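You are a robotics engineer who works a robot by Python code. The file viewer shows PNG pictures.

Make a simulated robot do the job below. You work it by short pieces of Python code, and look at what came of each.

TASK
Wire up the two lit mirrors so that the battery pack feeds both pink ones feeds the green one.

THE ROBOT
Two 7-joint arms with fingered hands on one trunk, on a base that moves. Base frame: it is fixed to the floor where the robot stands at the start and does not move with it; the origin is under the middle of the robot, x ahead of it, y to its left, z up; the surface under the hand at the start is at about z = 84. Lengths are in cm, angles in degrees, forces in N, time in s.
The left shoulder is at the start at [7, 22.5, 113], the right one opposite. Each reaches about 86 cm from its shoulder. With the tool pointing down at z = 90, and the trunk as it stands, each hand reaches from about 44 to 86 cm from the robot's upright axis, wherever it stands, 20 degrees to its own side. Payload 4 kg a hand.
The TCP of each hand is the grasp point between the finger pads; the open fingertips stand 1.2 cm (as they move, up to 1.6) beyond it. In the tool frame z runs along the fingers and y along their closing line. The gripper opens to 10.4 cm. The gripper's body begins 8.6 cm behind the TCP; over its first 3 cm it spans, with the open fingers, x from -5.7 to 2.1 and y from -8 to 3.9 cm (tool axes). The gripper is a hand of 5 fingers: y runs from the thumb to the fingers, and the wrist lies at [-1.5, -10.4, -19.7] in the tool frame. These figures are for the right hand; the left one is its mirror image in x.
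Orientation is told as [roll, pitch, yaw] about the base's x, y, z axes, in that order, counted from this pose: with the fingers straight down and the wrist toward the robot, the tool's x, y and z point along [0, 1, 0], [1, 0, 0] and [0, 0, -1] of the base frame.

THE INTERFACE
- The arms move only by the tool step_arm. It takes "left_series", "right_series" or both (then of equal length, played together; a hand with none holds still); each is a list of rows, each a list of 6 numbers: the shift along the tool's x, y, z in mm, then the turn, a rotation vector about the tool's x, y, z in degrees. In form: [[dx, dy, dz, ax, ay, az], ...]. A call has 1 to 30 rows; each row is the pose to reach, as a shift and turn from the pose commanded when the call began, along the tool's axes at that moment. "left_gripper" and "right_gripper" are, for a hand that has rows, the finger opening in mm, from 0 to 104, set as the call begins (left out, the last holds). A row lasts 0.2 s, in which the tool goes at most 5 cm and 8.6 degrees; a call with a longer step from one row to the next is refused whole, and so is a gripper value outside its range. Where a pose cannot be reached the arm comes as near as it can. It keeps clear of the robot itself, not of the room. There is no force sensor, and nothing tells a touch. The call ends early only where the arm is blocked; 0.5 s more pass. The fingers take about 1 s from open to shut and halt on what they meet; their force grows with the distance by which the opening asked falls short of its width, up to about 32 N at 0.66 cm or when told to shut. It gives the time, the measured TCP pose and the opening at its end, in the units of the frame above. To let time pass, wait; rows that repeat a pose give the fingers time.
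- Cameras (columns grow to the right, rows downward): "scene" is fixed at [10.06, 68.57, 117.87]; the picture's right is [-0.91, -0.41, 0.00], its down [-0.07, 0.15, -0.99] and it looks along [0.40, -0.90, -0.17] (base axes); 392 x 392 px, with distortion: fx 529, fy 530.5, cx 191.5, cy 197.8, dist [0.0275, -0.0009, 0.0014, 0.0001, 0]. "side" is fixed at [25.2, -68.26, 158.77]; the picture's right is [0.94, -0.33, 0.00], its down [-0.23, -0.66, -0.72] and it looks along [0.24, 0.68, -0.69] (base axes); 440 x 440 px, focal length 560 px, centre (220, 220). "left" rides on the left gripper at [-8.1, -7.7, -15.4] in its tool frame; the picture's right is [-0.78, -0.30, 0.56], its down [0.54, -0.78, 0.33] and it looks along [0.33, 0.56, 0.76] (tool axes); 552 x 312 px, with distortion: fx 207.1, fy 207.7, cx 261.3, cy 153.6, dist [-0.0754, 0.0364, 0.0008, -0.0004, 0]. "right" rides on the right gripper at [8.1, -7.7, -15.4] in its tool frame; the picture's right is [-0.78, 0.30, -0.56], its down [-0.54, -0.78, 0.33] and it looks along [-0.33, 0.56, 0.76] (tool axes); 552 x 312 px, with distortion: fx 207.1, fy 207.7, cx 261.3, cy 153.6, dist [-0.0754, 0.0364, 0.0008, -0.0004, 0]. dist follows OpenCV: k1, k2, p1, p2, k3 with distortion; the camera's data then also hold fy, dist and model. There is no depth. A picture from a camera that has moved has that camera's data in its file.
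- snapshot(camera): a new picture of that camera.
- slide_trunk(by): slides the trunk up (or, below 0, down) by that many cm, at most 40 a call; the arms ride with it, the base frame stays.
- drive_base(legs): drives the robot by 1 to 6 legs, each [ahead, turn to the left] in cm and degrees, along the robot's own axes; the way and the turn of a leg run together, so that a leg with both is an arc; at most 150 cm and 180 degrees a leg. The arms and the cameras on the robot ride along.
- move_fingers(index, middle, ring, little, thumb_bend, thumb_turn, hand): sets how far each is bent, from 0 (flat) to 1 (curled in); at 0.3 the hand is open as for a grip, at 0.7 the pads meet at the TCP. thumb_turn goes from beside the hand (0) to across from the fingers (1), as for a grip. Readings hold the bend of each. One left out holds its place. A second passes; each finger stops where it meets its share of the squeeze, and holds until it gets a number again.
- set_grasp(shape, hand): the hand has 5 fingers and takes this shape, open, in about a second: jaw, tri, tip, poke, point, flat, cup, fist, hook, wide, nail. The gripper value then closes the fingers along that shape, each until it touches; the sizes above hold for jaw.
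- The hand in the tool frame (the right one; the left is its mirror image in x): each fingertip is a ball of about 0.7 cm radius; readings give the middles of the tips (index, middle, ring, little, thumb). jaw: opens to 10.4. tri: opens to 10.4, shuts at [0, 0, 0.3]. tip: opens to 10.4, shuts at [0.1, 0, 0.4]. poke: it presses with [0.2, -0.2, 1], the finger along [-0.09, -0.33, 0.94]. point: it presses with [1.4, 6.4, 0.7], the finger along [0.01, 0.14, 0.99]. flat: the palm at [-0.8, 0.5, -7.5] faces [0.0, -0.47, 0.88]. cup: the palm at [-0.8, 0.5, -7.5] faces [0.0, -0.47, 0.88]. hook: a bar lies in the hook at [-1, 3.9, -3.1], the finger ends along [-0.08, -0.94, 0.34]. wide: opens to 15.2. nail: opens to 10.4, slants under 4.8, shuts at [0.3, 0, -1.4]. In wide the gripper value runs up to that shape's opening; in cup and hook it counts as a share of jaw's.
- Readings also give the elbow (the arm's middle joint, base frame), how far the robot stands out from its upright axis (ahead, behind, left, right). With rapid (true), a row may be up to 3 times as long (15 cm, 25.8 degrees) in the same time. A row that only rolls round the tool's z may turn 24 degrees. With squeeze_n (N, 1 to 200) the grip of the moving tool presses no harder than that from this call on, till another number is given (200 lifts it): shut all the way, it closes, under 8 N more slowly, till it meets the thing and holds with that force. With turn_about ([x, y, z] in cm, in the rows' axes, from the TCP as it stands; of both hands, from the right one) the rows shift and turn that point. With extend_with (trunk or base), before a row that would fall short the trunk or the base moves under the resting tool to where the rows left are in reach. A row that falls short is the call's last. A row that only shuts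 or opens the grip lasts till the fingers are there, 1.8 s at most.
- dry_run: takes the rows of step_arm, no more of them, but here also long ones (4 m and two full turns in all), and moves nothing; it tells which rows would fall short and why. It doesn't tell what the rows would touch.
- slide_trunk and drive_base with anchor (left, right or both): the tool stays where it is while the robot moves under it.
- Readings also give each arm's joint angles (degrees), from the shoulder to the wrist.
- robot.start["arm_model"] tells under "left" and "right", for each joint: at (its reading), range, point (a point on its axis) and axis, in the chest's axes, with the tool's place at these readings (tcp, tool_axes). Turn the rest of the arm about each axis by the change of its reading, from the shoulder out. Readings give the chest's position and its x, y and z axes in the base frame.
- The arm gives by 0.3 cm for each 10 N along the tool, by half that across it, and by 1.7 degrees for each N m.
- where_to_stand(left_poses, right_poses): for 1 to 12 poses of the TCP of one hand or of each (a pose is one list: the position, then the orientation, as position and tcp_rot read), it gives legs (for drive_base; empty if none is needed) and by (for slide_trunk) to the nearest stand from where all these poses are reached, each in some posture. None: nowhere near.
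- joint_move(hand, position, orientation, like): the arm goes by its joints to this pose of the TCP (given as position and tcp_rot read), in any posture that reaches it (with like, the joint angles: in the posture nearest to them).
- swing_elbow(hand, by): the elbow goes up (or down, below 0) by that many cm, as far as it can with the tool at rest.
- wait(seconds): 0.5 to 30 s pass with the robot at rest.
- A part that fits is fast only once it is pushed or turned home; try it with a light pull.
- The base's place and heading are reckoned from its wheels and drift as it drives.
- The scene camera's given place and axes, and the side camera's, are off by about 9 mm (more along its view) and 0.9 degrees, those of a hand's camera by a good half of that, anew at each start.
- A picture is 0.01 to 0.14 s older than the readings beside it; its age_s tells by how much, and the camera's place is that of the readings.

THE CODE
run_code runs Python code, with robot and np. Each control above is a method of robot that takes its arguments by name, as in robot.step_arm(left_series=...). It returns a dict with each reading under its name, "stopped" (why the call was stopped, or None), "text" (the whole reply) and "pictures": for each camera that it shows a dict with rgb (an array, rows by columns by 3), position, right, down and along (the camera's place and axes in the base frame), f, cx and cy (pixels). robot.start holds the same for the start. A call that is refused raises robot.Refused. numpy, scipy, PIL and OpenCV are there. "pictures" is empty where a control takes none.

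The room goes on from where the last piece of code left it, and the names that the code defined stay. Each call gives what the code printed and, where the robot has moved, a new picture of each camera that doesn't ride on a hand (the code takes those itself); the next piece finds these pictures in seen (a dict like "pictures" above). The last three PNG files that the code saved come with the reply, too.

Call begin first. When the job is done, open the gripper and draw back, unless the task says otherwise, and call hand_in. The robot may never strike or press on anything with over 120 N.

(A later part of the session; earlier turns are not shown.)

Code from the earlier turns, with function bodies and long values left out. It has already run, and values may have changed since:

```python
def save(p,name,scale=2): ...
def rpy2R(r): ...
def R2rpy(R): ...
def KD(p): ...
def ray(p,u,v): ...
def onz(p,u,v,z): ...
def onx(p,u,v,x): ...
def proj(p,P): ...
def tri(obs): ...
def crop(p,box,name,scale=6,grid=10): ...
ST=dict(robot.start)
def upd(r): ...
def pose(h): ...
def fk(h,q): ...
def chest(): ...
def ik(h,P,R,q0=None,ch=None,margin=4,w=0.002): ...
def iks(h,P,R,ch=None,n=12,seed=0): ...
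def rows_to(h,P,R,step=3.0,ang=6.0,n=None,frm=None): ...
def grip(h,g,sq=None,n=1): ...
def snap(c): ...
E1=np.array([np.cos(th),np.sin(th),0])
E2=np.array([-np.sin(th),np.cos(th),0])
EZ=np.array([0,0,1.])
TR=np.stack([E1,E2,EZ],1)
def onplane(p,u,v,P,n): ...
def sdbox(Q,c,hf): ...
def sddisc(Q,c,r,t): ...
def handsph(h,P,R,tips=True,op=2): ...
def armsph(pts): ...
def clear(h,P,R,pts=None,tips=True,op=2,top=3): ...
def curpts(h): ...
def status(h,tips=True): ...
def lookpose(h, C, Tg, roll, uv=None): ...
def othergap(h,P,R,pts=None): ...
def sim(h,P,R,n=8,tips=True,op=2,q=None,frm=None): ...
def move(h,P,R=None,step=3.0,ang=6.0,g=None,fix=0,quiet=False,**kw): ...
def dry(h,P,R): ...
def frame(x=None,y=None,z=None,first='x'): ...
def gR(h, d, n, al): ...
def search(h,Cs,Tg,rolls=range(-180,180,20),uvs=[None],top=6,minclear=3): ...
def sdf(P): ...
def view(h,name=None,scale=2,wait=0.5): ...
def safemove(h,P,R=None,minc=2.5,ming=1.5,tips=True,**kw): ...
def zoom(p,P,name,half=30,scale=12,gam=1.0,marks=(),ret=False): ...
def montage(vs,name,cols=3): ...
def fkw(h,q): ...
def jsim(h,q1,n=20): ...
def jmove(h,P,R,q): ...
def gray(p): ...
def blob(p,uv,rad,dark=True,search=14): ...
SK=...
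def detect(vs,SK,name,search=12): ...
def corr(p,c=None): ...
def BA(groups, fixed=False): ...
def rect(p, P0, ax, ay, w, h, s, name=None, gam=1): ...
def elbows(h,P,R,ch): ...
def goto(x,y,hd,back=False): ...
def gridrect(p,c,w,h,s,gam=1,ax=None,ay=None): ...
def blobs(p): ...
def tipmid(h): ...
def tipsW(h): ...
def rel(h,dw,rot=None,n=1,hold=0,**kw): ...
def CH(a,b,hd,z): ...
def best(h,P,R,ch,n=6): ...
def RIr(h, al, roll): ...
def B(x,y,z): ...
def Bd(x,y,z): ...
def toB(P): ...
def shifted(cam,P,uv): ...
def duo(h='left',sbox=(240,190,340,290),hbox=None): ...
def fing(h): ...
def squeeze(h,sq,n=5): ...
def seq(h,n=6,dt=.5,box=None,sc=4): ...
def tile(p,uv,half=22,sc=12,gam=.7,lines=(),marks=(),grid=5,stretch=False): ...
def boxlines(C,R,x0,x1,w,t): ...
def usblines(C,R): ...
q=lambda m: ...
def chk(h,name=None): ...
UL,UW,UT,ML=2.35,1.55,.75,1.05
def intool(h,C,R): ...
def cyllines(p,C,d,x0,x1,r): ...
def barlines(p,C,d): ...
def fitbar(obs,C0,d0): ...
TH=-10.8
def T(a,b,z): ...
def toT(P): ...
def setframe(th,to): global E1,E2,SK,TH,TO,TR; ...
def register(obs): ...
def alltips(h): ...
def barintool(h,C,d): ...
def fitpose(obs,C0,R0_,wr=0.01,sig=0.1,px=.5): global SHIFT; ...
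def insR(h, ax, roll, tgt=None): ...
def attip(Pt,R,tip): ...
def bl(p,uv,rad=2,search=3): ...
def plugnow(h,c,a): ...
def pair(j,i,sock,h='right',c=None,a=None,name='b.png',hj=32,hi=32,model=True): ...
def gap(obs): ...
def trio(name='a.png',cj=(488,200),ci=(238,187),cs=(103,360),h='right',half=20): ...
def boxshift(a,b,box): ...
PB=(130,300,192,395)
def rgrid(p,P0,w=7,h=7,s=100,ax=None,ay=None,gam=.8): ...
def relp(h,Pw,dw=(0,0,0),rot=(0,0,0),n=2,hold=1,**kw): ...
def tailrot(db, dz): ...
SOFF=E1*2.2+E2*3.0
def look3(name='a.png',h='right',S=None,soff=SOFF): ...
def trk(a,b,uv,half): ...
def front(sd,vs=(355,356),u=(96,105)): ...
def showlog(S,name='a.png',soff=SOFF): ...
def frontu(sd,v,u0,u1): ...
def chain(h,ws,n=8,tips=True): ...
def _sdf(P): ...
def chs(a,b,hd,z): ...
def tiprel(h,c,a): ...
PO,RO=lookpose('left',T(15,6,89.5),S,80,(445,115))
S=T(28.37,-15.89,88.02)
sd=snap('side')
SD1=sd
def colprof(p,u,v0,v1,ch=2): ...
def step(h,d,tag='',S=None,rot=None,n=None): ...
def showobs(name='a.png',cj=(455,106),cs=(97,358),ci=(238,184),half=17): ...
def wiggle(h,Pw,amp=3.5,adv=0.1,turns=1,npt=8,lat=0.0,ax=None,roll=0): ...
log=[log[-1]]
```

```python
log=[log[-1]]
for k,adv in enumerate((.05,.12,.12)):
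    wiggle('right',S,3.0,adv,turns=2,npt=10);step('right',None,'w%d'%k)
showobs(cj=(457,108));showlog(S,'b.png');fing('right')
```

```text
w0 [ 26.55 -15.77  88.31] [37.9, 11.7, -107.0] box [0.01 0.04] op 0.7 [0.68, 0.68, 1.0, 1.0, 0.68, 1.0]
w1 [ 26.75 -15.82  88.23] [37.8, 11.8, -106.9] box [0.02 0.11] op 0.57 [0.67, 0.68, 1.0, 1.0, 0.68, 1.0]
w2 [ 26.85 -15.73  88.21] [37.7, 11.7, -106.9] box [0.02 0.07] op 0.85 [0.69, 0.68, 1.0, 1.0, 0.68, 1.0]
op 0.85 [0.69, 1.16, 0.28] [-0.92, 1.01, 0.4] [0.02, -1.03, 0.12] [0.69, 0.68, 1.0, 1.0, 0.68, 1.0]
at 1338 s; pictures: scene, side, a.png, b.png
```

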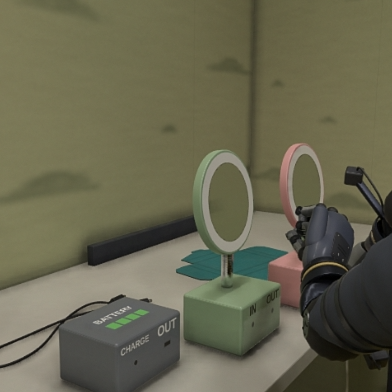

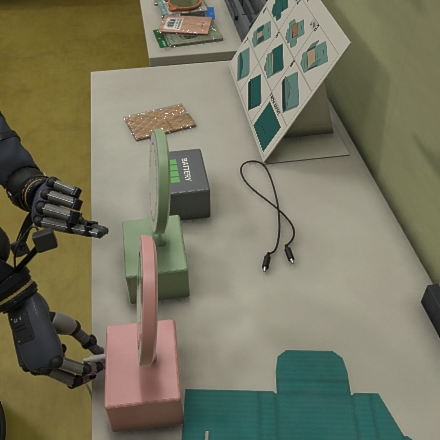

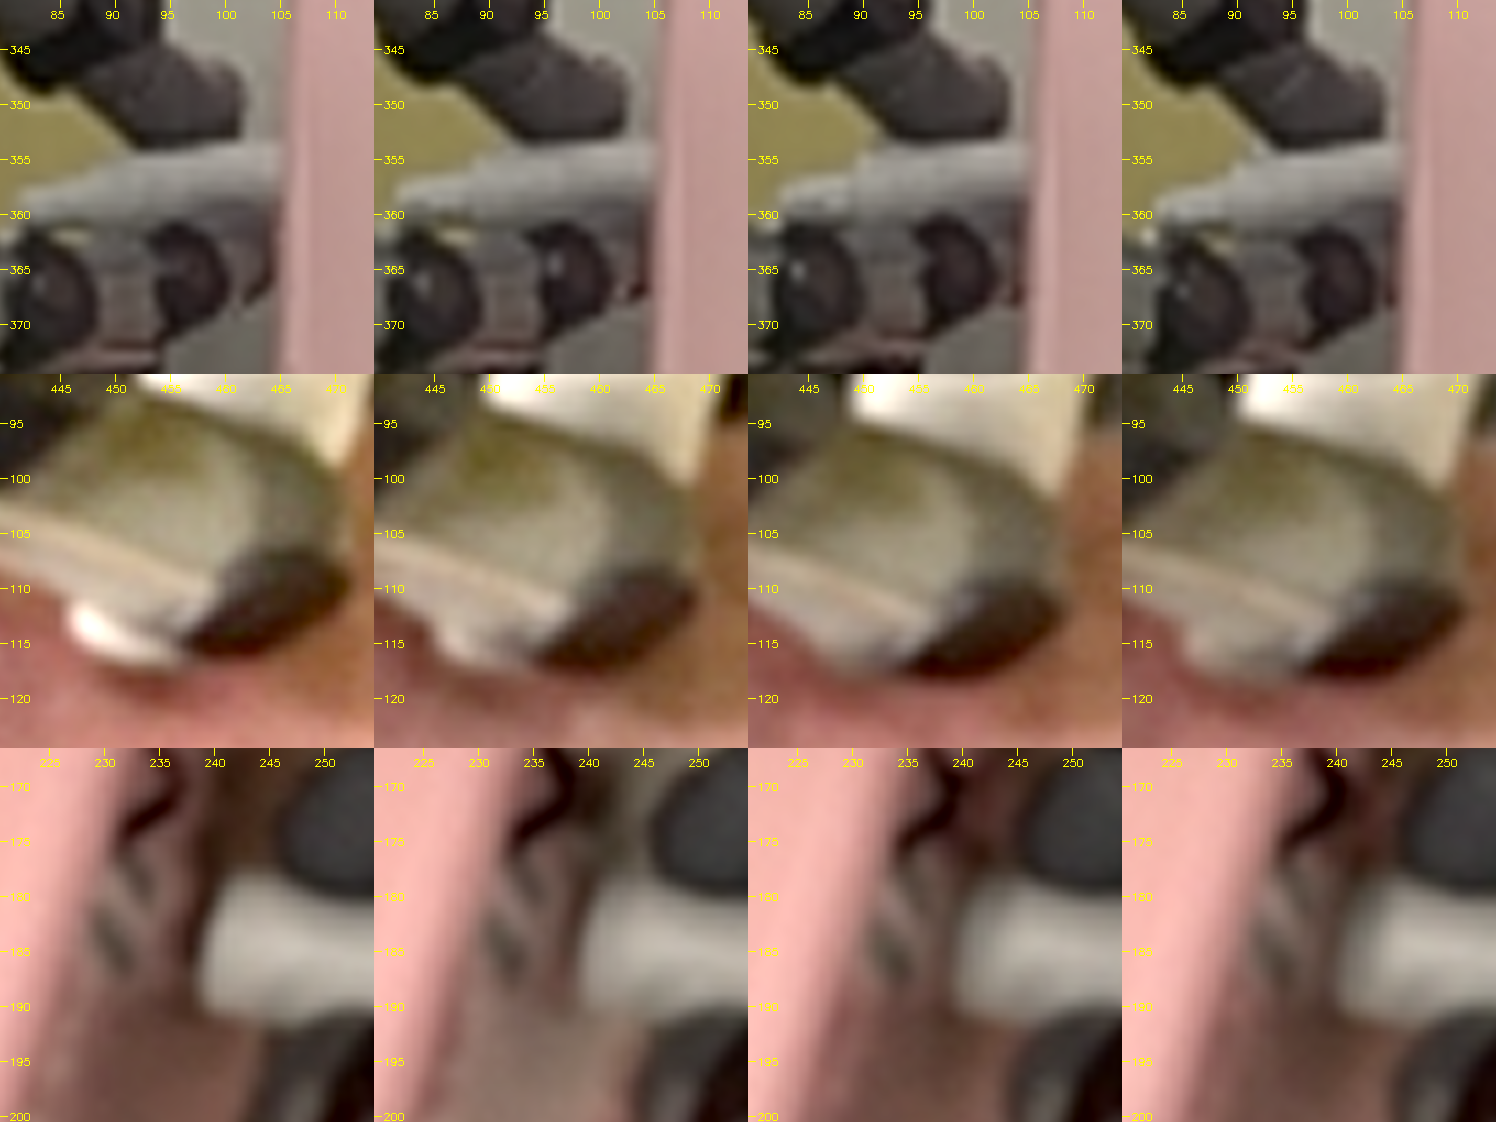

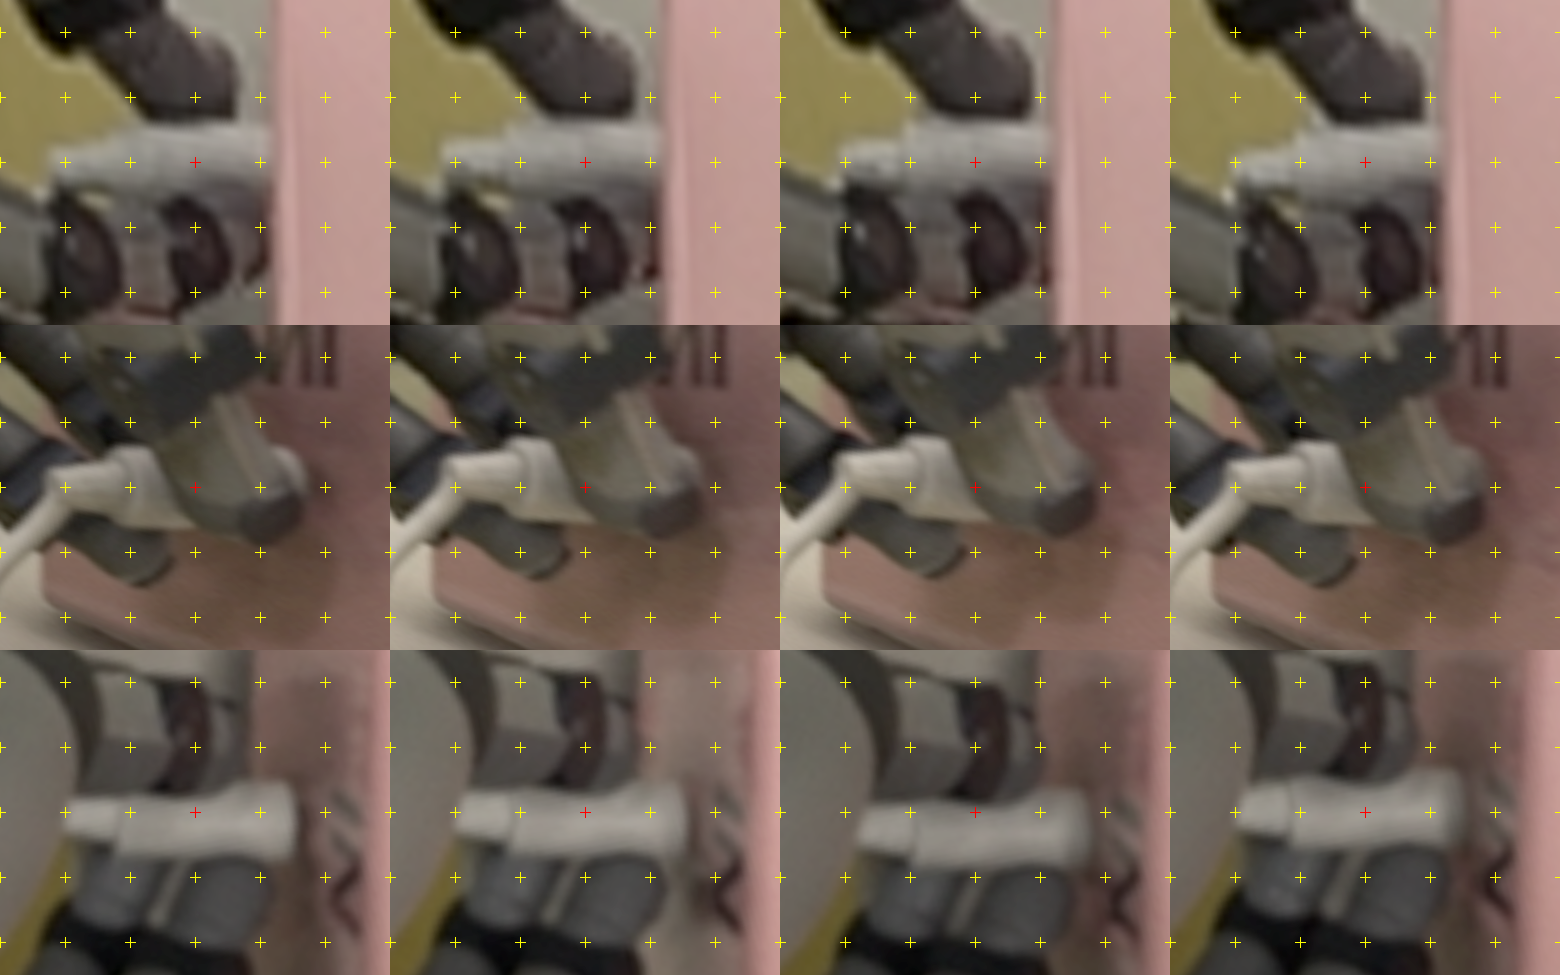

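```python
rel('right',-E1*.25,n=2,hold=1)
for g in (12,22,40): grip('right',g,n=2)
Pn,Rn=pose('right');rel('right',-Rn[:,2]*2.5-E1*1.5,n=8,hold=1)
i=view('right');j=view('left',wait=0);sd=snap('side');status('right')
montage([rgrid(sd,S-E1*1.5+SOFF,7,4,110),rgrid(j,S-E1*1.5,7,4,110,ax=E1,ay=-EZ,gam=.7),rgrid(i,S-E1*1.5,7,4,110)],'a.png',1)
montage([tile(j,(460,100),half=26,sc=10,gam=.7,stretch=True,lines=barlines(j,S-E1*1.3,E1)),tile(i,proj(corr(i),S-E1*1.3)[0],half=26,sc=10,gam=.8,stretch=True,lines=barlines(i,S-E1*1.3,E1)),tile(sd,(96,358),half=26,sc=10,gam=.8)],'b.png',3)
```

```text
right P [ 17.14 -22.19  90.11] T [ 23.66 -16.07  90.14] rpy [37.8, 11.7, -106.7] op 3.8 q [33.4, 28.2, -45.8, 89.7, 0.4, -89.0, 143.7] elb [-22.43, -21.98, 104.95] [(3.4, 'pbox', 'ttip'), (4.7, 'table', 'itip'), (8.2, 'pstem', 'itip')]
at 1344 s; pictures: scene, side, a.png, b.png
```

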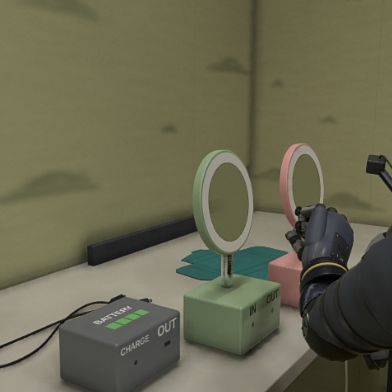

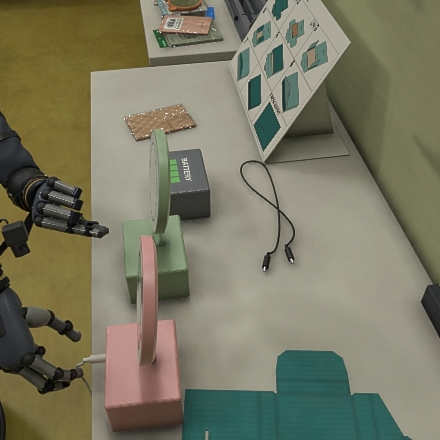

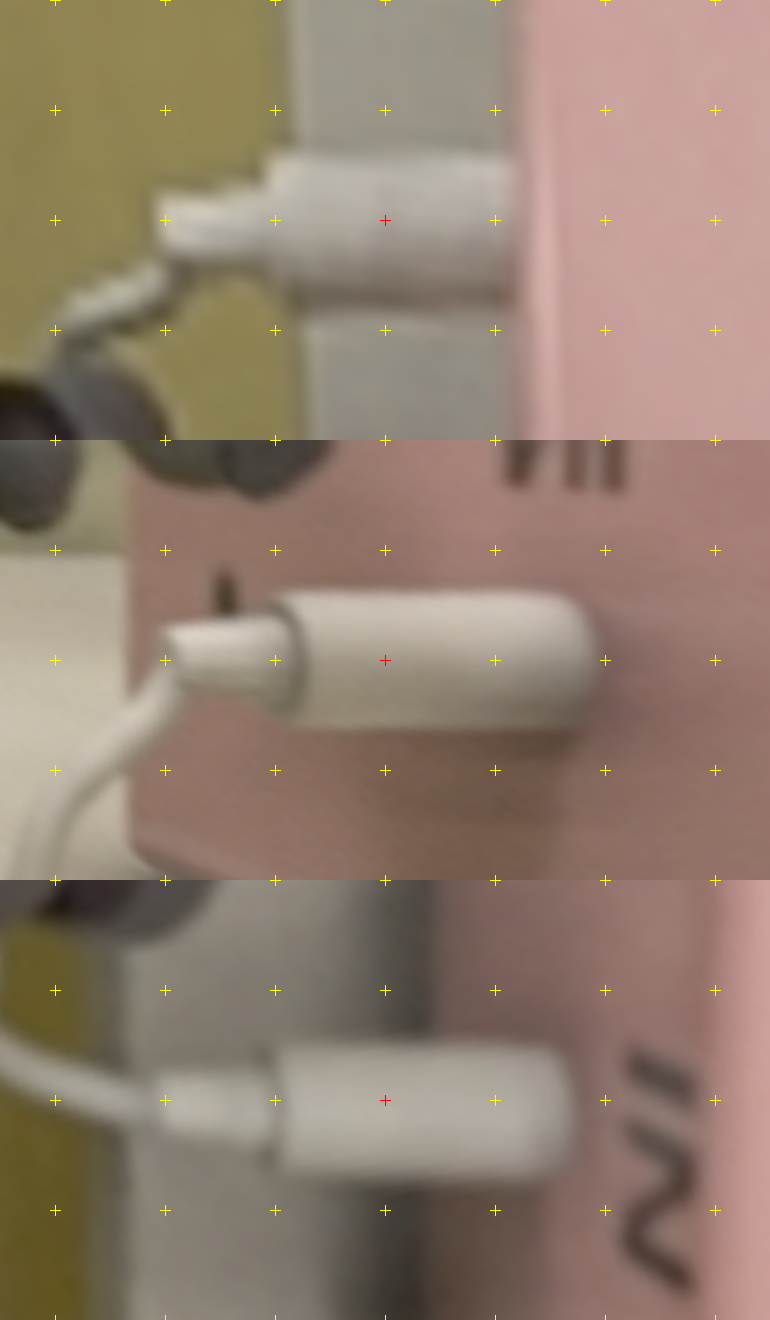

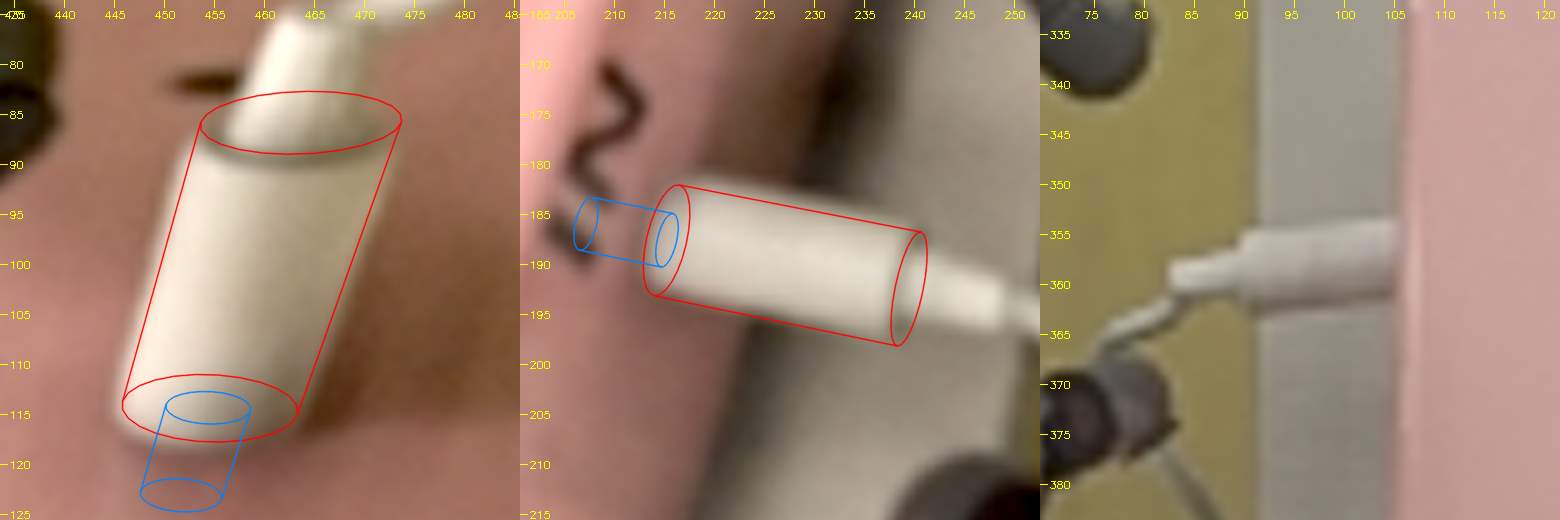

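```python
Pn,Rn=pose('right')
safemove('right',Pn-Rn[:,2]*4-E1*3+EZ*2,Rn,minc=2)
safemove('left',PO-E1*10+E2*8+EZ*4,RO)
safemove('right',T(10,-16,102),Rn)
RLp=rpy2R([-20,-40,-40])
chain('left',[(T(8,25,105),RLp)]);safemove('left',T(8,25,105),RLp)
R1b=rpy2R([45,-26,-40]);chain('right',[(T(8,-20,104),R1b)]);safemove('right',T(8,-20,104),R1b)
view('right','a.png')
upd(robot.slide_trunk(by=-33));upd(robot.slide_trunk(by=-33));status('right');status('left')
i=view('right','b.png');j=view('left','c.png',wait=0)
```

```text
moved right err 0.15 0.1
moved left err 0.19 0.4
moved right err 0.14 0.1
  left [  8.  25. 105.] [-20. -40. -40.] 73 err 0.0 (16.4, 'gdisc', 'ttip') og 18.2 [ 54.  77. -92. 134. 129.  24. -50.] [-19.  67. 124.]
moved left err 0.04 0.3
  right [  8. -20. 104.] [ 45. -26. -40.] 77 err 0.0 (20.1, 'pbox', 'itip') og 31.5 [ 13.  91. -55. 127. -52. -35. 168.] [-33. -42. 128.]
moved right err 0.25 0.3
right P [  1.04 -22.51  38.28] T [  8.03 -19.94  38.31] rpy [44.9, -25.8, -40.1] op 3.8 q [9.4, 92.0, -50.5, 128.7, -49.9, -35.2, 167.6] elb [-43.52, -35.1, 62.86] [(30.8, 'shelf', 'itip'), (34.3, 'table', 'kn1'), (36.2, 'floor', 'ttip')]
left P [11.05 21.43 39.11] T [ 8.08 25.13 39.14] rpy [-19.5, -40.0, -40.5] op 0.0 q [55.7, 77.3, -92.5, 133.9, 130.7, 23.9, -51.1] elb [-5.84, 68.03, 57.79] [(31.7, 'shelf', 'little'), (32.0, 'table', 'kn4'), (37.7, 'floor', 'ttip')]
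at 1365 s; pictures: scene, side, a.png, b.png, c.png
```

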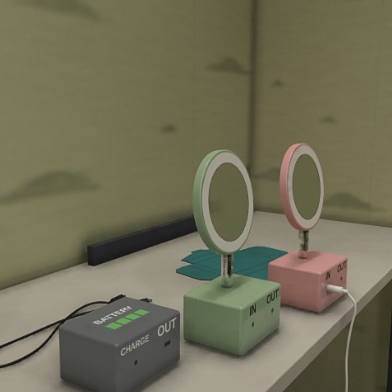

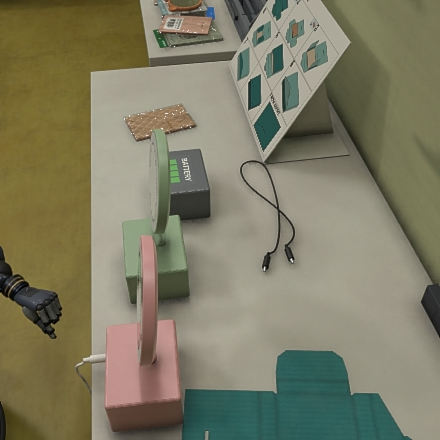

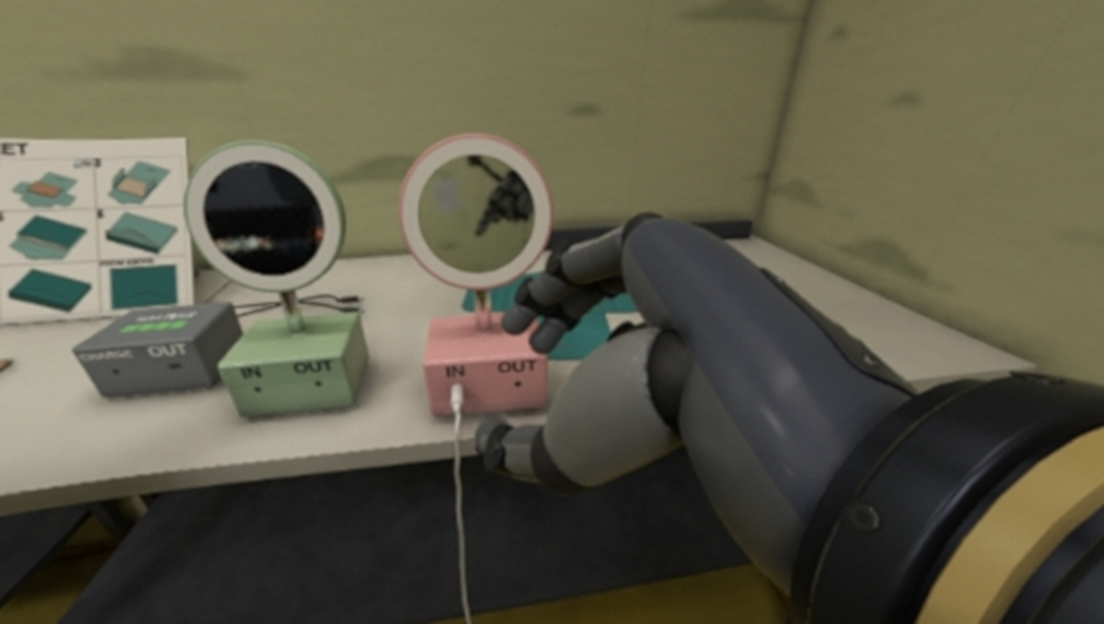

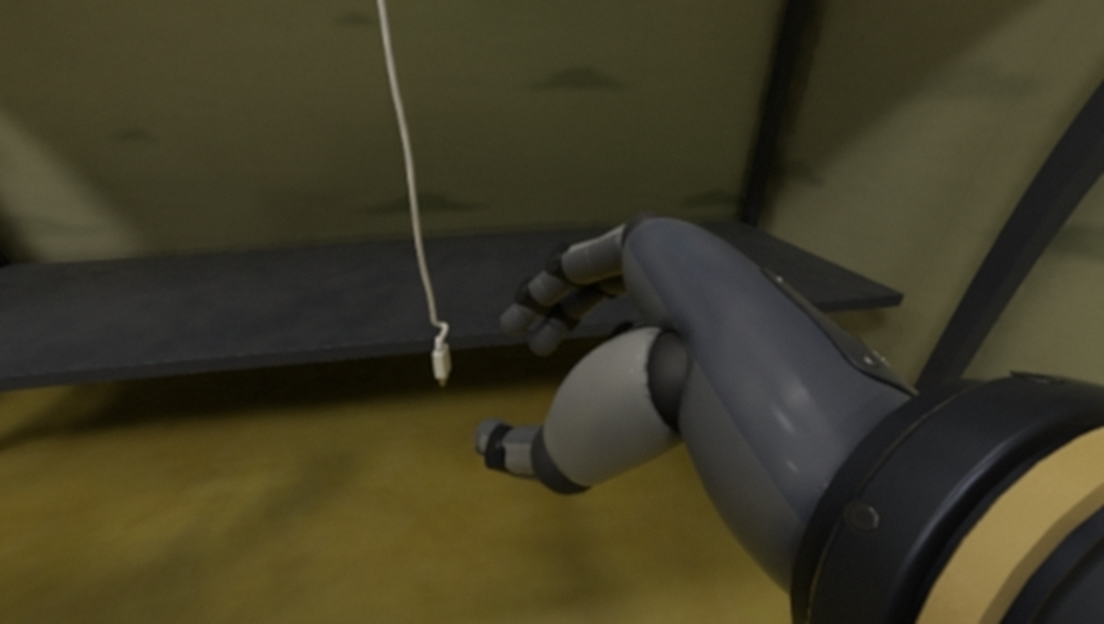

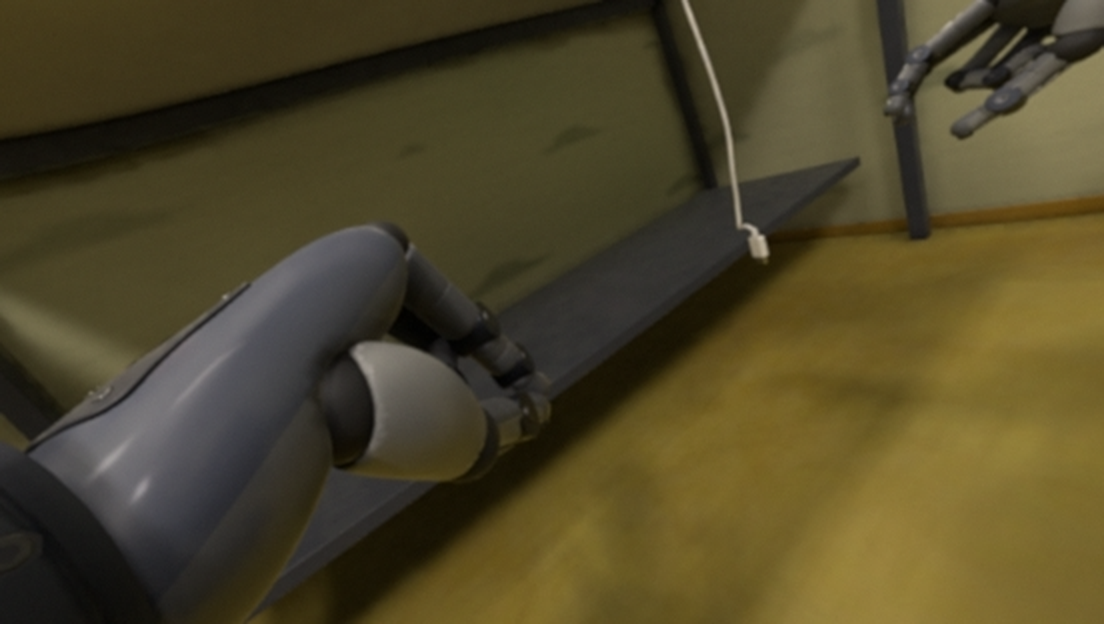

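```python
U,e=tri([(corr(i),221,181),(corr(j),379.5,123.5)]);print(toT(U),e,toB(U))
montage([tile(i,(221,178),half=20,sc=12,gam=.7,stretch=True),tile(j,(378,121),half=20,sc=12,gam=.7,stretch=True)],'a.png',2)
print(toT(corr(i)['position']),toT(corr(j)['position']))
Cs=[U+TR@np.array(v) for v in ((-14,14,0),(-8,18,0),(-17,10,0),(-12,16,5))]
o=search('left',Cs,U,rolls=range(-90,91,30),uvs=[(400,70),(450,130)],top=6)
```

```text
[ 23.34 -15.22  28.97] [0.1, 0.1] [ 62.32 -24.79 -33.89]
[ -6.83 -18.26  49.49] [-7.03 30.   46.99]
-9 [ 8.85 -3.04 33.94] (400, 70) 30 [26.2  -9.33 28.7 ] [  7.34 -42.96 -53.25] {'err': np.float64(0.0), 'worst': (8.4, 'shelf', 'itip', np.float64(1.0)), 'og': 17.1, 'q': array([ 63.,  10., -99.,  69., 146.,  35., -73.]), 'elb': array([ 7., 35., 48.])} (8.4, 'shelf', 'itip') 21
-9 [ 8.85 -3.04 33.94] (450, 130) 0 [25.36 -8.83 26.08] [-34.14 -41.83 -13.07] {'err': np.float64(0.0), 'worst': (7.6, 'shelf', 'itip', np.float64(1.0)), 'og': 17.1, 'q': array([ 51.,   8., -88.,  64., 130.,  40., -41.]), 'elb': array([ 3., 35., 42.])} (8.0, 'shelf', 'little') 21
-8 [13.19 -1.97 28.94] (400, 70) 30 [ 28.87 -12.85  26.97] [  1.81 -56.55 -61.91] {'err': np.float64(0.0), 'worst': (4.8, 'shelf', 'ttip', np.float64(1.0)), 'og': 21.4, 'q': array([  60.,   -3., -108.,   32.,   82.,   37.,    3.]), 'elb': array([ 4., 28., 46.])} (4.7, 'shelf', 'ttip') 22
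-8 [ 6.45 -4.55 28.94] (400, 70) 0 [ 22.66 -10.55  20.6 ] [-36.82 -39.98 -11.26] {'err': np.float64(0.0), 'worst': (9.1, 'shelf', 'little', np.float64(1.0)), 'og': 16.2, 'q': array([ 46.,   1., -90.,  53., 120.,  40., -29.]), 'elb': array([ 0., 32., 40.])} (9.1, 'shelf', 'little') 22
-5 [ 8.85 -3.04 33.94] (450, 130) 30 [ 26.65 -10.11  32.85] [  3.95 -58.94 -50.6 ] {'err': np.float64(0.0), 'worst': (10.2, 'shelf', 'ttip', np.float64(1.0)), 'og': 17.1, 'q': array([ 58.,  10., -93.,  66., 117.,  40., -52.]), 'elb': array([ 5., 35., 45.])} (10.5, 'shelf', 'ttip') 25
-4 [ 8.85 -3.04 33.94] (400, 70) 0 [23.04 -9.05 22.52] [-25.14 -29.69 -26.11] {'err': np.float64(0.0), 'worst': (7.9, 'shelf', 'little', np.float64(1.0)), 'og': 17.1, 'q': array([ 56.,   9., -95.,  66., 154.,  31., -57.]), 'elb': array([ 5., 35., 45.])} (7.9, 'shelf', 'little') 16
at 1365 s; pictures: a.png
```

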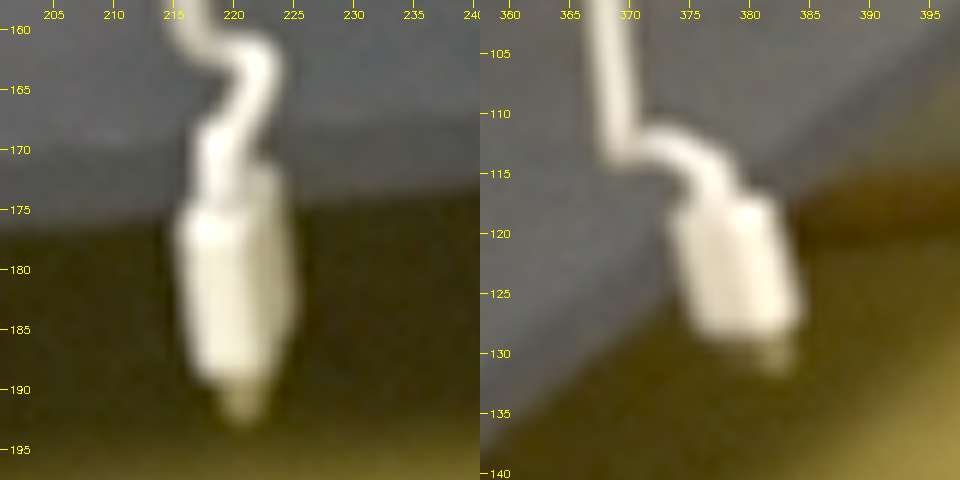

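```python
PO2,RO2=lookpose('left',U+TR@np.array([-14,17,3]),U,20,(430,90))
chain('left',[(PO2,RO2)]);safemove('left',PO2,RO2)
j2=view('left');montage([tile(j2,proj(corr(j2),U+EZ*.8)[0],half=32,sc=12,gam=.7,stretch=True)],'a.png',1)
for al in (10,):
  RIb=gR('right',E1,-EZ,al);PIb=SK['bOUT']-E1*1.7+EZ*.35;print(clear('right',PIb,RIb))
  for (a,b,hd,z) in [(-37,14,-4,129),(-30,14,0,129),(-28,25,0,129),(-28,25,-15,129),(-28,35,-10,129),(-28,45,-15,129),(-28,25,0,140),(-28,14,15,135)]:
    print(al,a,b,hd,z,best('right',PIb,RIb,chs(a,b,hd,z)))
for ang in (67,40,20):
  n_=TR@np.array([np.cos(np.radians(ang)),np.sin(np.radians(ang)),0]);Rg=gR('right',-EZ,n_,10)
  for (a,b,hd,z) in [(-37,14,-4,63),(-28,14,-4,60),(-25,14,-20,60),(-25,25,-25,60),(-25,-5,10,60)]:
    print(ang,a,b,hd,z,best('right',U,Rg,chs(a,b,hd,z)))
```

```text
left [28.  0. 28.] [-11. -52. -33.] 19 err 0.0 (9.3, 'shelf', 'itip') og 18.1 [ 53.  12. -92.  70. 125.  44. -54.] [-2. 39. 43.]
moved left err 0.27 0.5
[(0.4, 'bbox', 'index'), (3.2, 'table', 'itip'), (4.4, 'gbox', 'index')]
10 -37 14 -4 129 None
10 -30 14 0 129 None
10 -28 25 0 129 (17, [67, -6, -90, 37, 42, -96, 142], [9.0, 8.0, 116.0])
10 -28 25 -15 129 None
10 -28 35 -10 129 (15, [66, -8, -86, 34, 35, -91, 132], [5.0, 13.0, 116.0])
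10 -28 45 -15 129 (19, [69, -4, -92, 34, 41, -83, 126], [4.0, 18.0, 117.0])
10 -28 25 0 140 None
10 -28 14 15 135 (12, [62, -11, -88, 17, 43, -89, 146], [10.0, 9.0, 120.0])
67 -37 14 -4 63 None
67 -28 14 -4 60 (11, [70, 42, -110, 40, -2, 104, -31], [-0.0, -31.0, 50.0])
67 -25 14 -20 60 None
67 -25 25 -25 60 None
67 -25 -5 10 60 (49, [46, 63, -77, 88, -16, 66, -21], [3.0, -52.0, 49.0])
40 -37 14 -4 63 (35, [64, 42, -104, 41, 9, 80, -28], [-10.0, -31.0, 51.0])
40 -28 14 -4 60 (49, [62, 63, -98, 75, 2, 66, -29], [-10.0, -38.0, 52.0])
40 -25 14 -20 60 (45, [56, 43, -80, 67, -19, 70, -14], [-13.0, -37.0, 46.0])
40 -25 25 -25 60 (19, [70, 27, -112, 29, 6, 96, -26], [-8.0, -22.0, 49.0])
40 -25 -5 10 60 (35, [-7, 55, -18, 109, -43, 41, 1], [-10.0, -52.0, 40.0])
20 -37 14 -4 63 (68, [39, 53, -62, 70, -12, 47, -19], [-19.0, -35.0, 47.0])
20 -28 14 -4 60 (51, [49, 71, -87, 93, 15, 41, -39], [-15.0, -40.0, 52.0])
20 -25 14 -20 60 (56, [26, 43, -42, 88, -46, 50, 5], [-22.0, -34.0, 38.0])
20 -25 25 -25 60 (53, [53, 45, -75, 65, -16, 62, -14], [-19.0, -27.0, 46.0])
20 -25 -5 10 60 (24, [62, 72, -116, 120, -97, -33, 70], [1.0, -54.0, 54.0])
at 1369 s; pictures: scene, side, a.png
```

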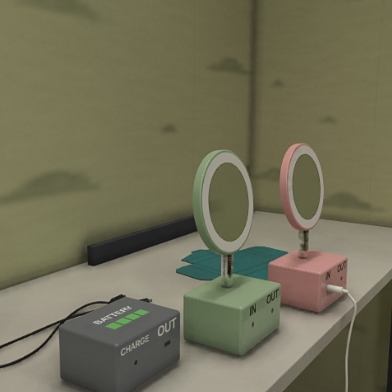

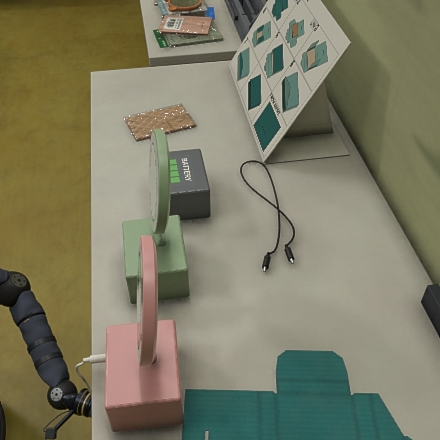

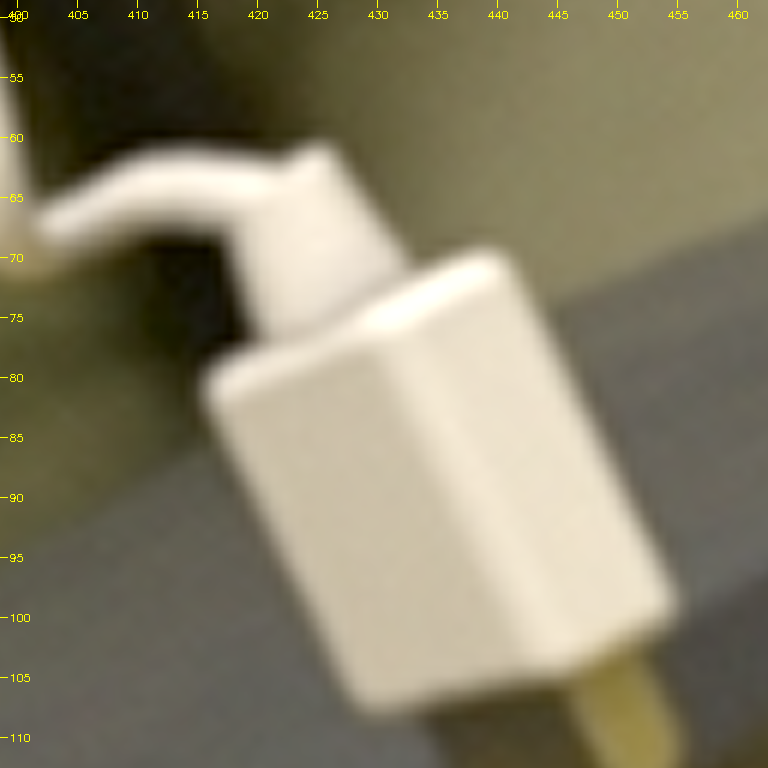

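```python
w0=TR@np.array([np.cos(np.radians(-13)),np.sin(np.radians(-13)),0]);Ru0=frame(x=-EZ,z=np.cross(-EZ,w0));print(Ru0.T@TR,UL,UW,UT)
def corner(Ru0,sx,w,n):  # w: along w0 sign, n: sign toward +E2
    sy=np.sign(Ru0[:,1]@w0)*w;sz=np.sign(Ru0[:,2]@E2)*n;return (sx*UL/2,sy*UW/2,sz*UT/2)
obs=[(j2,corner(Ru0,-1,1,1),(415.5,80.2)),(j2,corner(Ru0,-1,-1,1),(430.5,75.5)),(j2,corner(Ru0,-1,-1,-1),(440.8,69.7)),(j2,corner(Ru0,1,1,1),(428.3,108.2)),(j2,corner(Ru0,1,-1,1),(444.5,104.8)),(j2,corner(Ru0,1,-1,-1),(455.3,99.7)),(i,(0,0,0),(220.6,180.3))]
Cu,Ru=fitpose(obs,U,Ru0);print(toT(Cu),(Ru.T@TR).round(2))
montage([tile(j2,(435,90),half=32,sc=8,gam=.7,stretch=True,lines=usblines(Cu+SHIFT[id(j2)],Ru)),tile(i,(221,178),half=32,sc=8,gam=.7,stretch=True,lines=usblines(Cu,Ru))],'a.png',2)
nU=Ru[:,2]*(-np.sign(Ru[:,2]@E2));Rg=gR('right',Ru[:,0],nU,10);print(nU@TR,R2rpy(Rg),clear('right',Cu,Rg))
for (a,b,hd) in [(-25,40,-25),(-25,40,-10),(-22,40,0),(-22,45,-15),(-22,35,-10),(-20,35,-30),(-20,45,-40)]:
    print(a,b,hd,'G',best('right',Cu,Rg,chs(a,b,hd,58)),'\n     I',best('right',PIb,RIb,chs(a,b,hd,124)))
```

```text
[[ 0.    0.   -1.  ]
 [ 0.97 -0.22  0.  ]
 [-0.22 -0.97  0.  ]] 2.35 1.55 0.75
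res 0.71 0.38 shifts [ 0.03 -0.09  0.06 -0.03  0.09 -0.06]
[ 23.25 -15.03  29.15] [[ 0.01  0.   -1.  ]
 [ 0.97 -0.26  0.01]
 [-0.26 -0.97 -0.  ]]
[-0.26 -0.97 -0.  ] [-79.82  -0.32 -27.62] [(11.0, 'shelf', 'index'), (21.3, 'floor', 'cam'), (35.0, 'table', 'wrist')]
-25 40 -25 G (34, [39, 17, -48, 75, -43, -81, 2], [-12.0, 0.0, 34.0]) 
     I (4, [68, -19, -80, 33, 27, -92, 122], [3.0, 16.0, 113.0])
-25 40 -10 G (25, [28, 37, -41, 91, -37, -90, 5], [-11.0, -4.0, 35.0]) 
     I (15, [72, 9, -91, 62, 44, -100, 139], [8.0, 8.0, 114.0])
-22 40 0 G (20, [9, 50, -27, 105, -34, -95, 10], [-10.0, -7.0, 37.0]) 
     I (10, [71, 28, -91, 84, 47, -105, 150], [13.0, 4.0, 114.0])
-22 45 -15 G (31, [30, 39, -42, 89, -35, -84, 6], [-12.0, -1.0, 36.0]) 
     I (16, [72, 12, -92, 69, 43, -99, 138], [8.0, 9.0, 114.0])
-22 35 -10 G (17, [24, 35, -42, 99, -41, -98, 3], [-10.0, -8.0, 33.0]) 
     I (9, [71, 6, -90, 68, 44, -106, 145], [11.0, 5.0, 113.0])
-20 35 -30 G (28, [34, 13, -52, 85, -47, -87, -1], [-12.0, -3.0, 32.0]) 
     I None
-20 45 -40 G (35, [50, 12, -67, 67, -33, -76, 9], [-13.0, 3.0, 38.0]) 
     I None
at 1369 s; pictures: a.png
```

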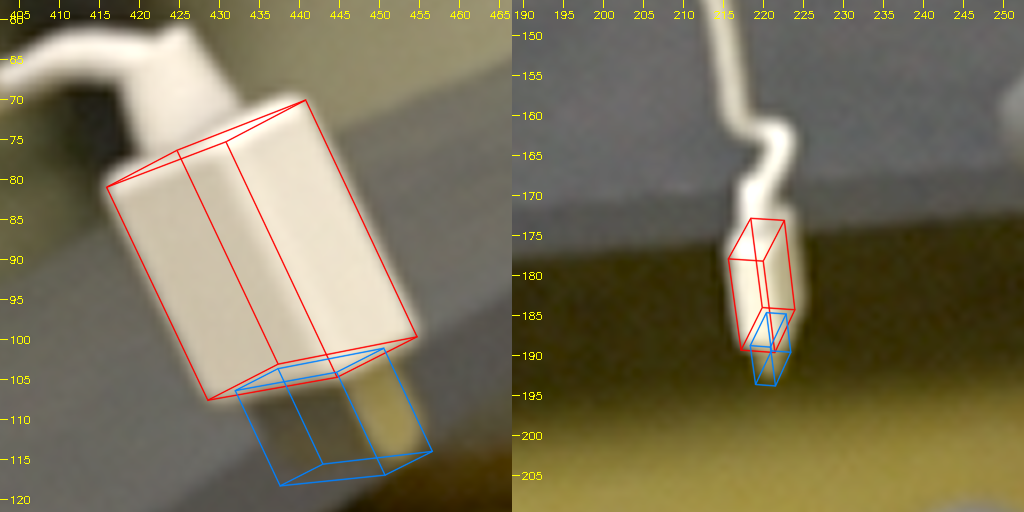

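```python
for (a,b,hd) in [(-25,48,-13),(-25,55,-15),(-23,52,-20),(-27,50,-8)]:
    print(a,b,hd,'G',best('right',Cu,Rg,chs(a,b,hd,58)),'\n     I',best('right',PIb,RIb,chs(a,b,hd,124)),best('right',PIb,RIb,chs(a,b,hd,132)))
hd=ST['robot x, y, heading'][2]
chain('left',[(T(12,14,36),pose('left')[1]),(B(40,24,-26),rpy2R([-20,-35,hd-15]))])
chain('right',[(B(40,-20,-26),rpy2R([20,-35,hd+15]))])
```

```text
-25 48 -13 G (37, [33, 39, -41, 81, -33, -78, 7], [-13.0, 2.0, 37.0]) 
     I (21, [73, 14, -92, 62, 43, -94, 133], [6.0, 12.0, 115.0]) (30, [66, 9, -93, 50, 40, -85, 133], [5.0, 15.0, 119.0])
-25 55 -15 G (48, [37, 40, -41, 70, -32, -67, 9], [-13.0, 8.0, 38.0]) 
     I (27, [74, 17, -92, 59, 44, -88, 126], [4.0, 16.0, 115.0]) (35, [67, 12, -93, 46, 40, -79, 127], [4.0, 19.0, 119.0])
-23 52 -20 G (44, [38, 34, -44, 75, -34, -71, 6], [-13.0, 6.0, 37.0]) 
     I (24, [73, 10, -92, 59, 42, -91, 128], [4.0, 14.0, 115.0]) (27, [66, 4, -94, 46, 39, -81, 128], [4.0, 18.0, 119.0])
-27 50 -8 G (39, [31, 45, -38, 79, -30, -76, 10], [-13.0, 3.0, 38.0]) 
     I (23, [74, 21, -91, 63, 45, -92, 132], [5.0, 13.0, 115.0]) (32, [67, 16, -93, 50, 41, -83, 132], [5.0, 16.0, 119.0])
  left [12. 14. 36.] [-11. -52. -33.] 0 err 0.0 (11.6, 'shelf', 'itip') og 19.0 [ 47.  45. -94. 123. 129.  60. -72.] [-9. 57. 46.]
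  left [ 5. 35. 37.] [-20. -35. -32.] 19 err 0.0 (28.1, 'shelf', 'itip') og 32.2 [ 48.  95. -94. 136. 108.  24. -26.] [-27.  69.  64.]
  right [ 1. -9. 37.] [ 20. -35.  -2.] 34 err 0.0 (31.9, 'shelf', 'itip') og 9.8 [  8.  88. -53. 139. -55. -28. 134.] [-32. -42.  61.]
at 1369 s; pictures: none, as the robot has not moved
```

```python
safemove('left',T(12,14,36),pose('left')[1]);safemove('left',B(40,24,-26),rpy2R([-20,-35,hd-15]))
safemove('right',B(42,-18,-26),rpy2R([10,-35,hd+20]))
upd(robot.slide_trunk(by=12));print(ST['stands out'])
Q=T(-25,54,0);goto(Q[0],Q[1],-13+TH);print(toT(ST['chest position']));status('left');status('right')
i=view('right','a.png');j=view('left','b.png',wait=0)
```

```text
moved left err 0.17 0.0
moved left err 0.27 0.3
moved right err 0.14 0.2
[46.4, 27.0, 62.3, 61.7]
[[0, 77.17472834458698], [41.94072812497323, 0], [0, -86.23343095989392]] [-15.35, 56.24, -26.8] [-15.0, 56.46, 75.15]
[-25.06  53.54  75.18]
left P [31.65 60.19 49.29] T [19.62 67.48 49.32] rpy [-20.1, -34.8, -41.9] op 0.0 q [48.5, 95.0, -93.5, 135.1, 105.6, 23.6, -24.0] elb [15.48, 103.22, 75.85] [(17.0, 'table', 'palm'), (30.2, 'shelf', 'ttip'), (47.9, 'floor', 'ttip')]
right P [14.44 21.57 49.3 ] T [11.36 26.01 49.33] rpy [10.3, -35.0, -6.6] op 3.8 q [16.9, 80.3, -56.4, 140.8, -29.5, -32.2, 100.6] elb [-30.57, 2.76, 68.5] [(22.3, 'table', 'kn1'), (35.3, 'shelf', 'itip'), (36.2, 'gbox', 'kn4')]
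at 1388 s; pictures: scene, side, a.png, b.png
```

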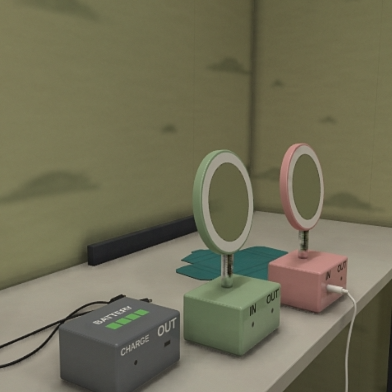

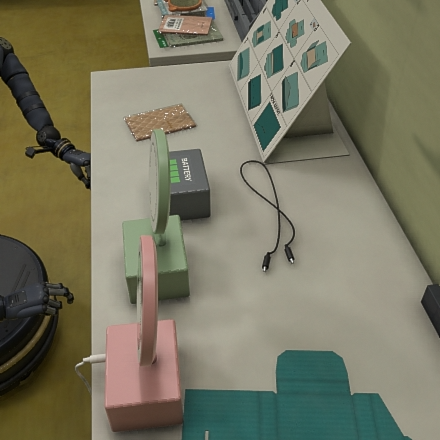

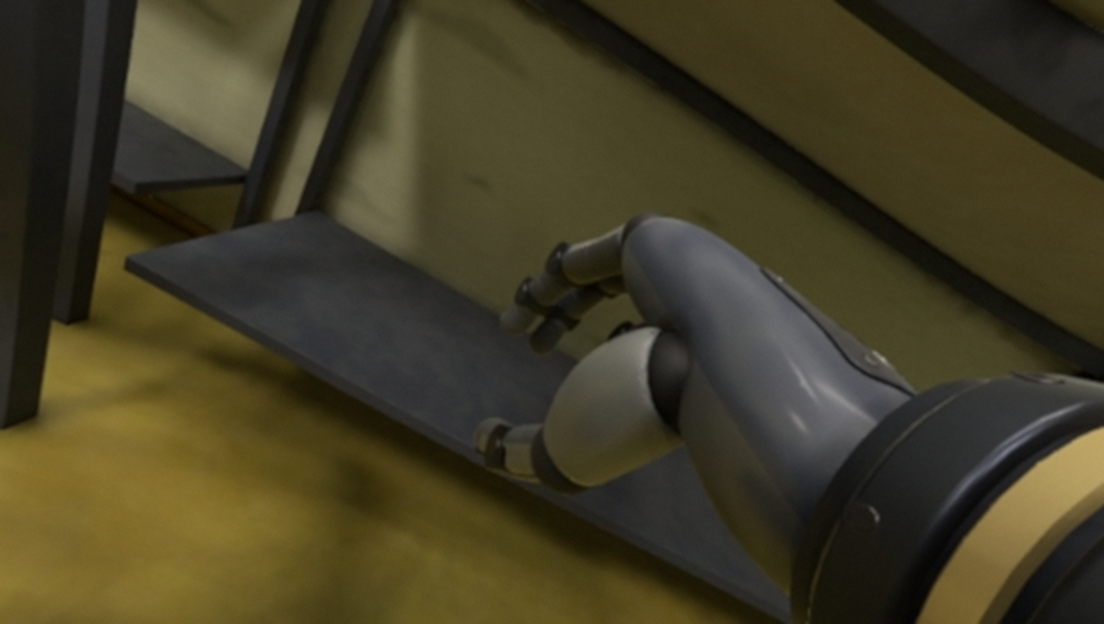

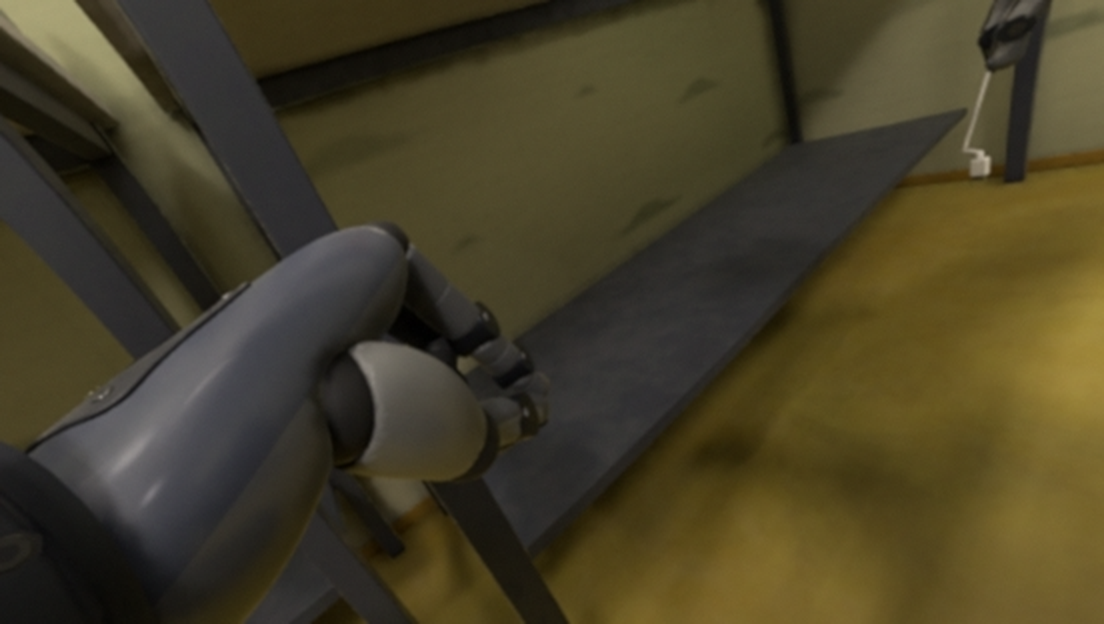

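```python
safemove('left',T(11,58,51),pose('left')[1])
upd(robot.slide_trunk(by=-15))
Ppg=Cu-nU*9
chain('right',[(T(18,12,33),Rg),(Ppg,Rg)],n=12)
safemove('right',T(18,12,33),Rg);grip('right',36);safemove('right',Ppg-E1*2,Rg)
v1=view('right','b.png',wait=1)
safemove('right',Ppg+E1*3+nU*2,Rg);v2=view('right')
montage([tile(v,proj(corr(v),Cu)[0],half=40,sc=8,gam=.6,stretch=True,lines=usblines(Cu,Ru)) for v in (v1,v2)],'a.png',2)
```

```text
NOT MOVED {'err': np.float64(4.32), 'worst': (17.4, 'table', 'palm', np.float64(0.12)), 'og': 29.1, 'q': array([  85.,   73., -146.,  143.,  117.,   52.,  -43.]), 'elb': array([25., 96., 73.])}
  right [18. 12. 33.] [-80.  -0. -28.] 103 err 0.52 (17.4, 'shelf', 'index') og 28.5 [  36.   29.  -62.  103.  -39. -114.    4.] [-9. 12. 37.]
  right [26. -6. 29.] [-80.  -0. -28.] 0 err 0.0 (9.0, 'shelf', 'index') og 29.8 [ 41.  35. -56.  74. -30. -82.  14.] [-10.   8.  40.]
NOT MOVED {'err': np.float64(0.52), 'worst': (17.4, 'shelf', 'index', np.float64(1.0)), 'og': 28.5, 'q': array([  36.,   29.,  -62.,  103.,  -39., -114.,    4.]), 'elb': array([-9., 12., 37.])}
moved right err 0.41 0.1
moved right err 0.28 0.2
at 1398 s; pictures: scene, side, b.png, a.png
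```

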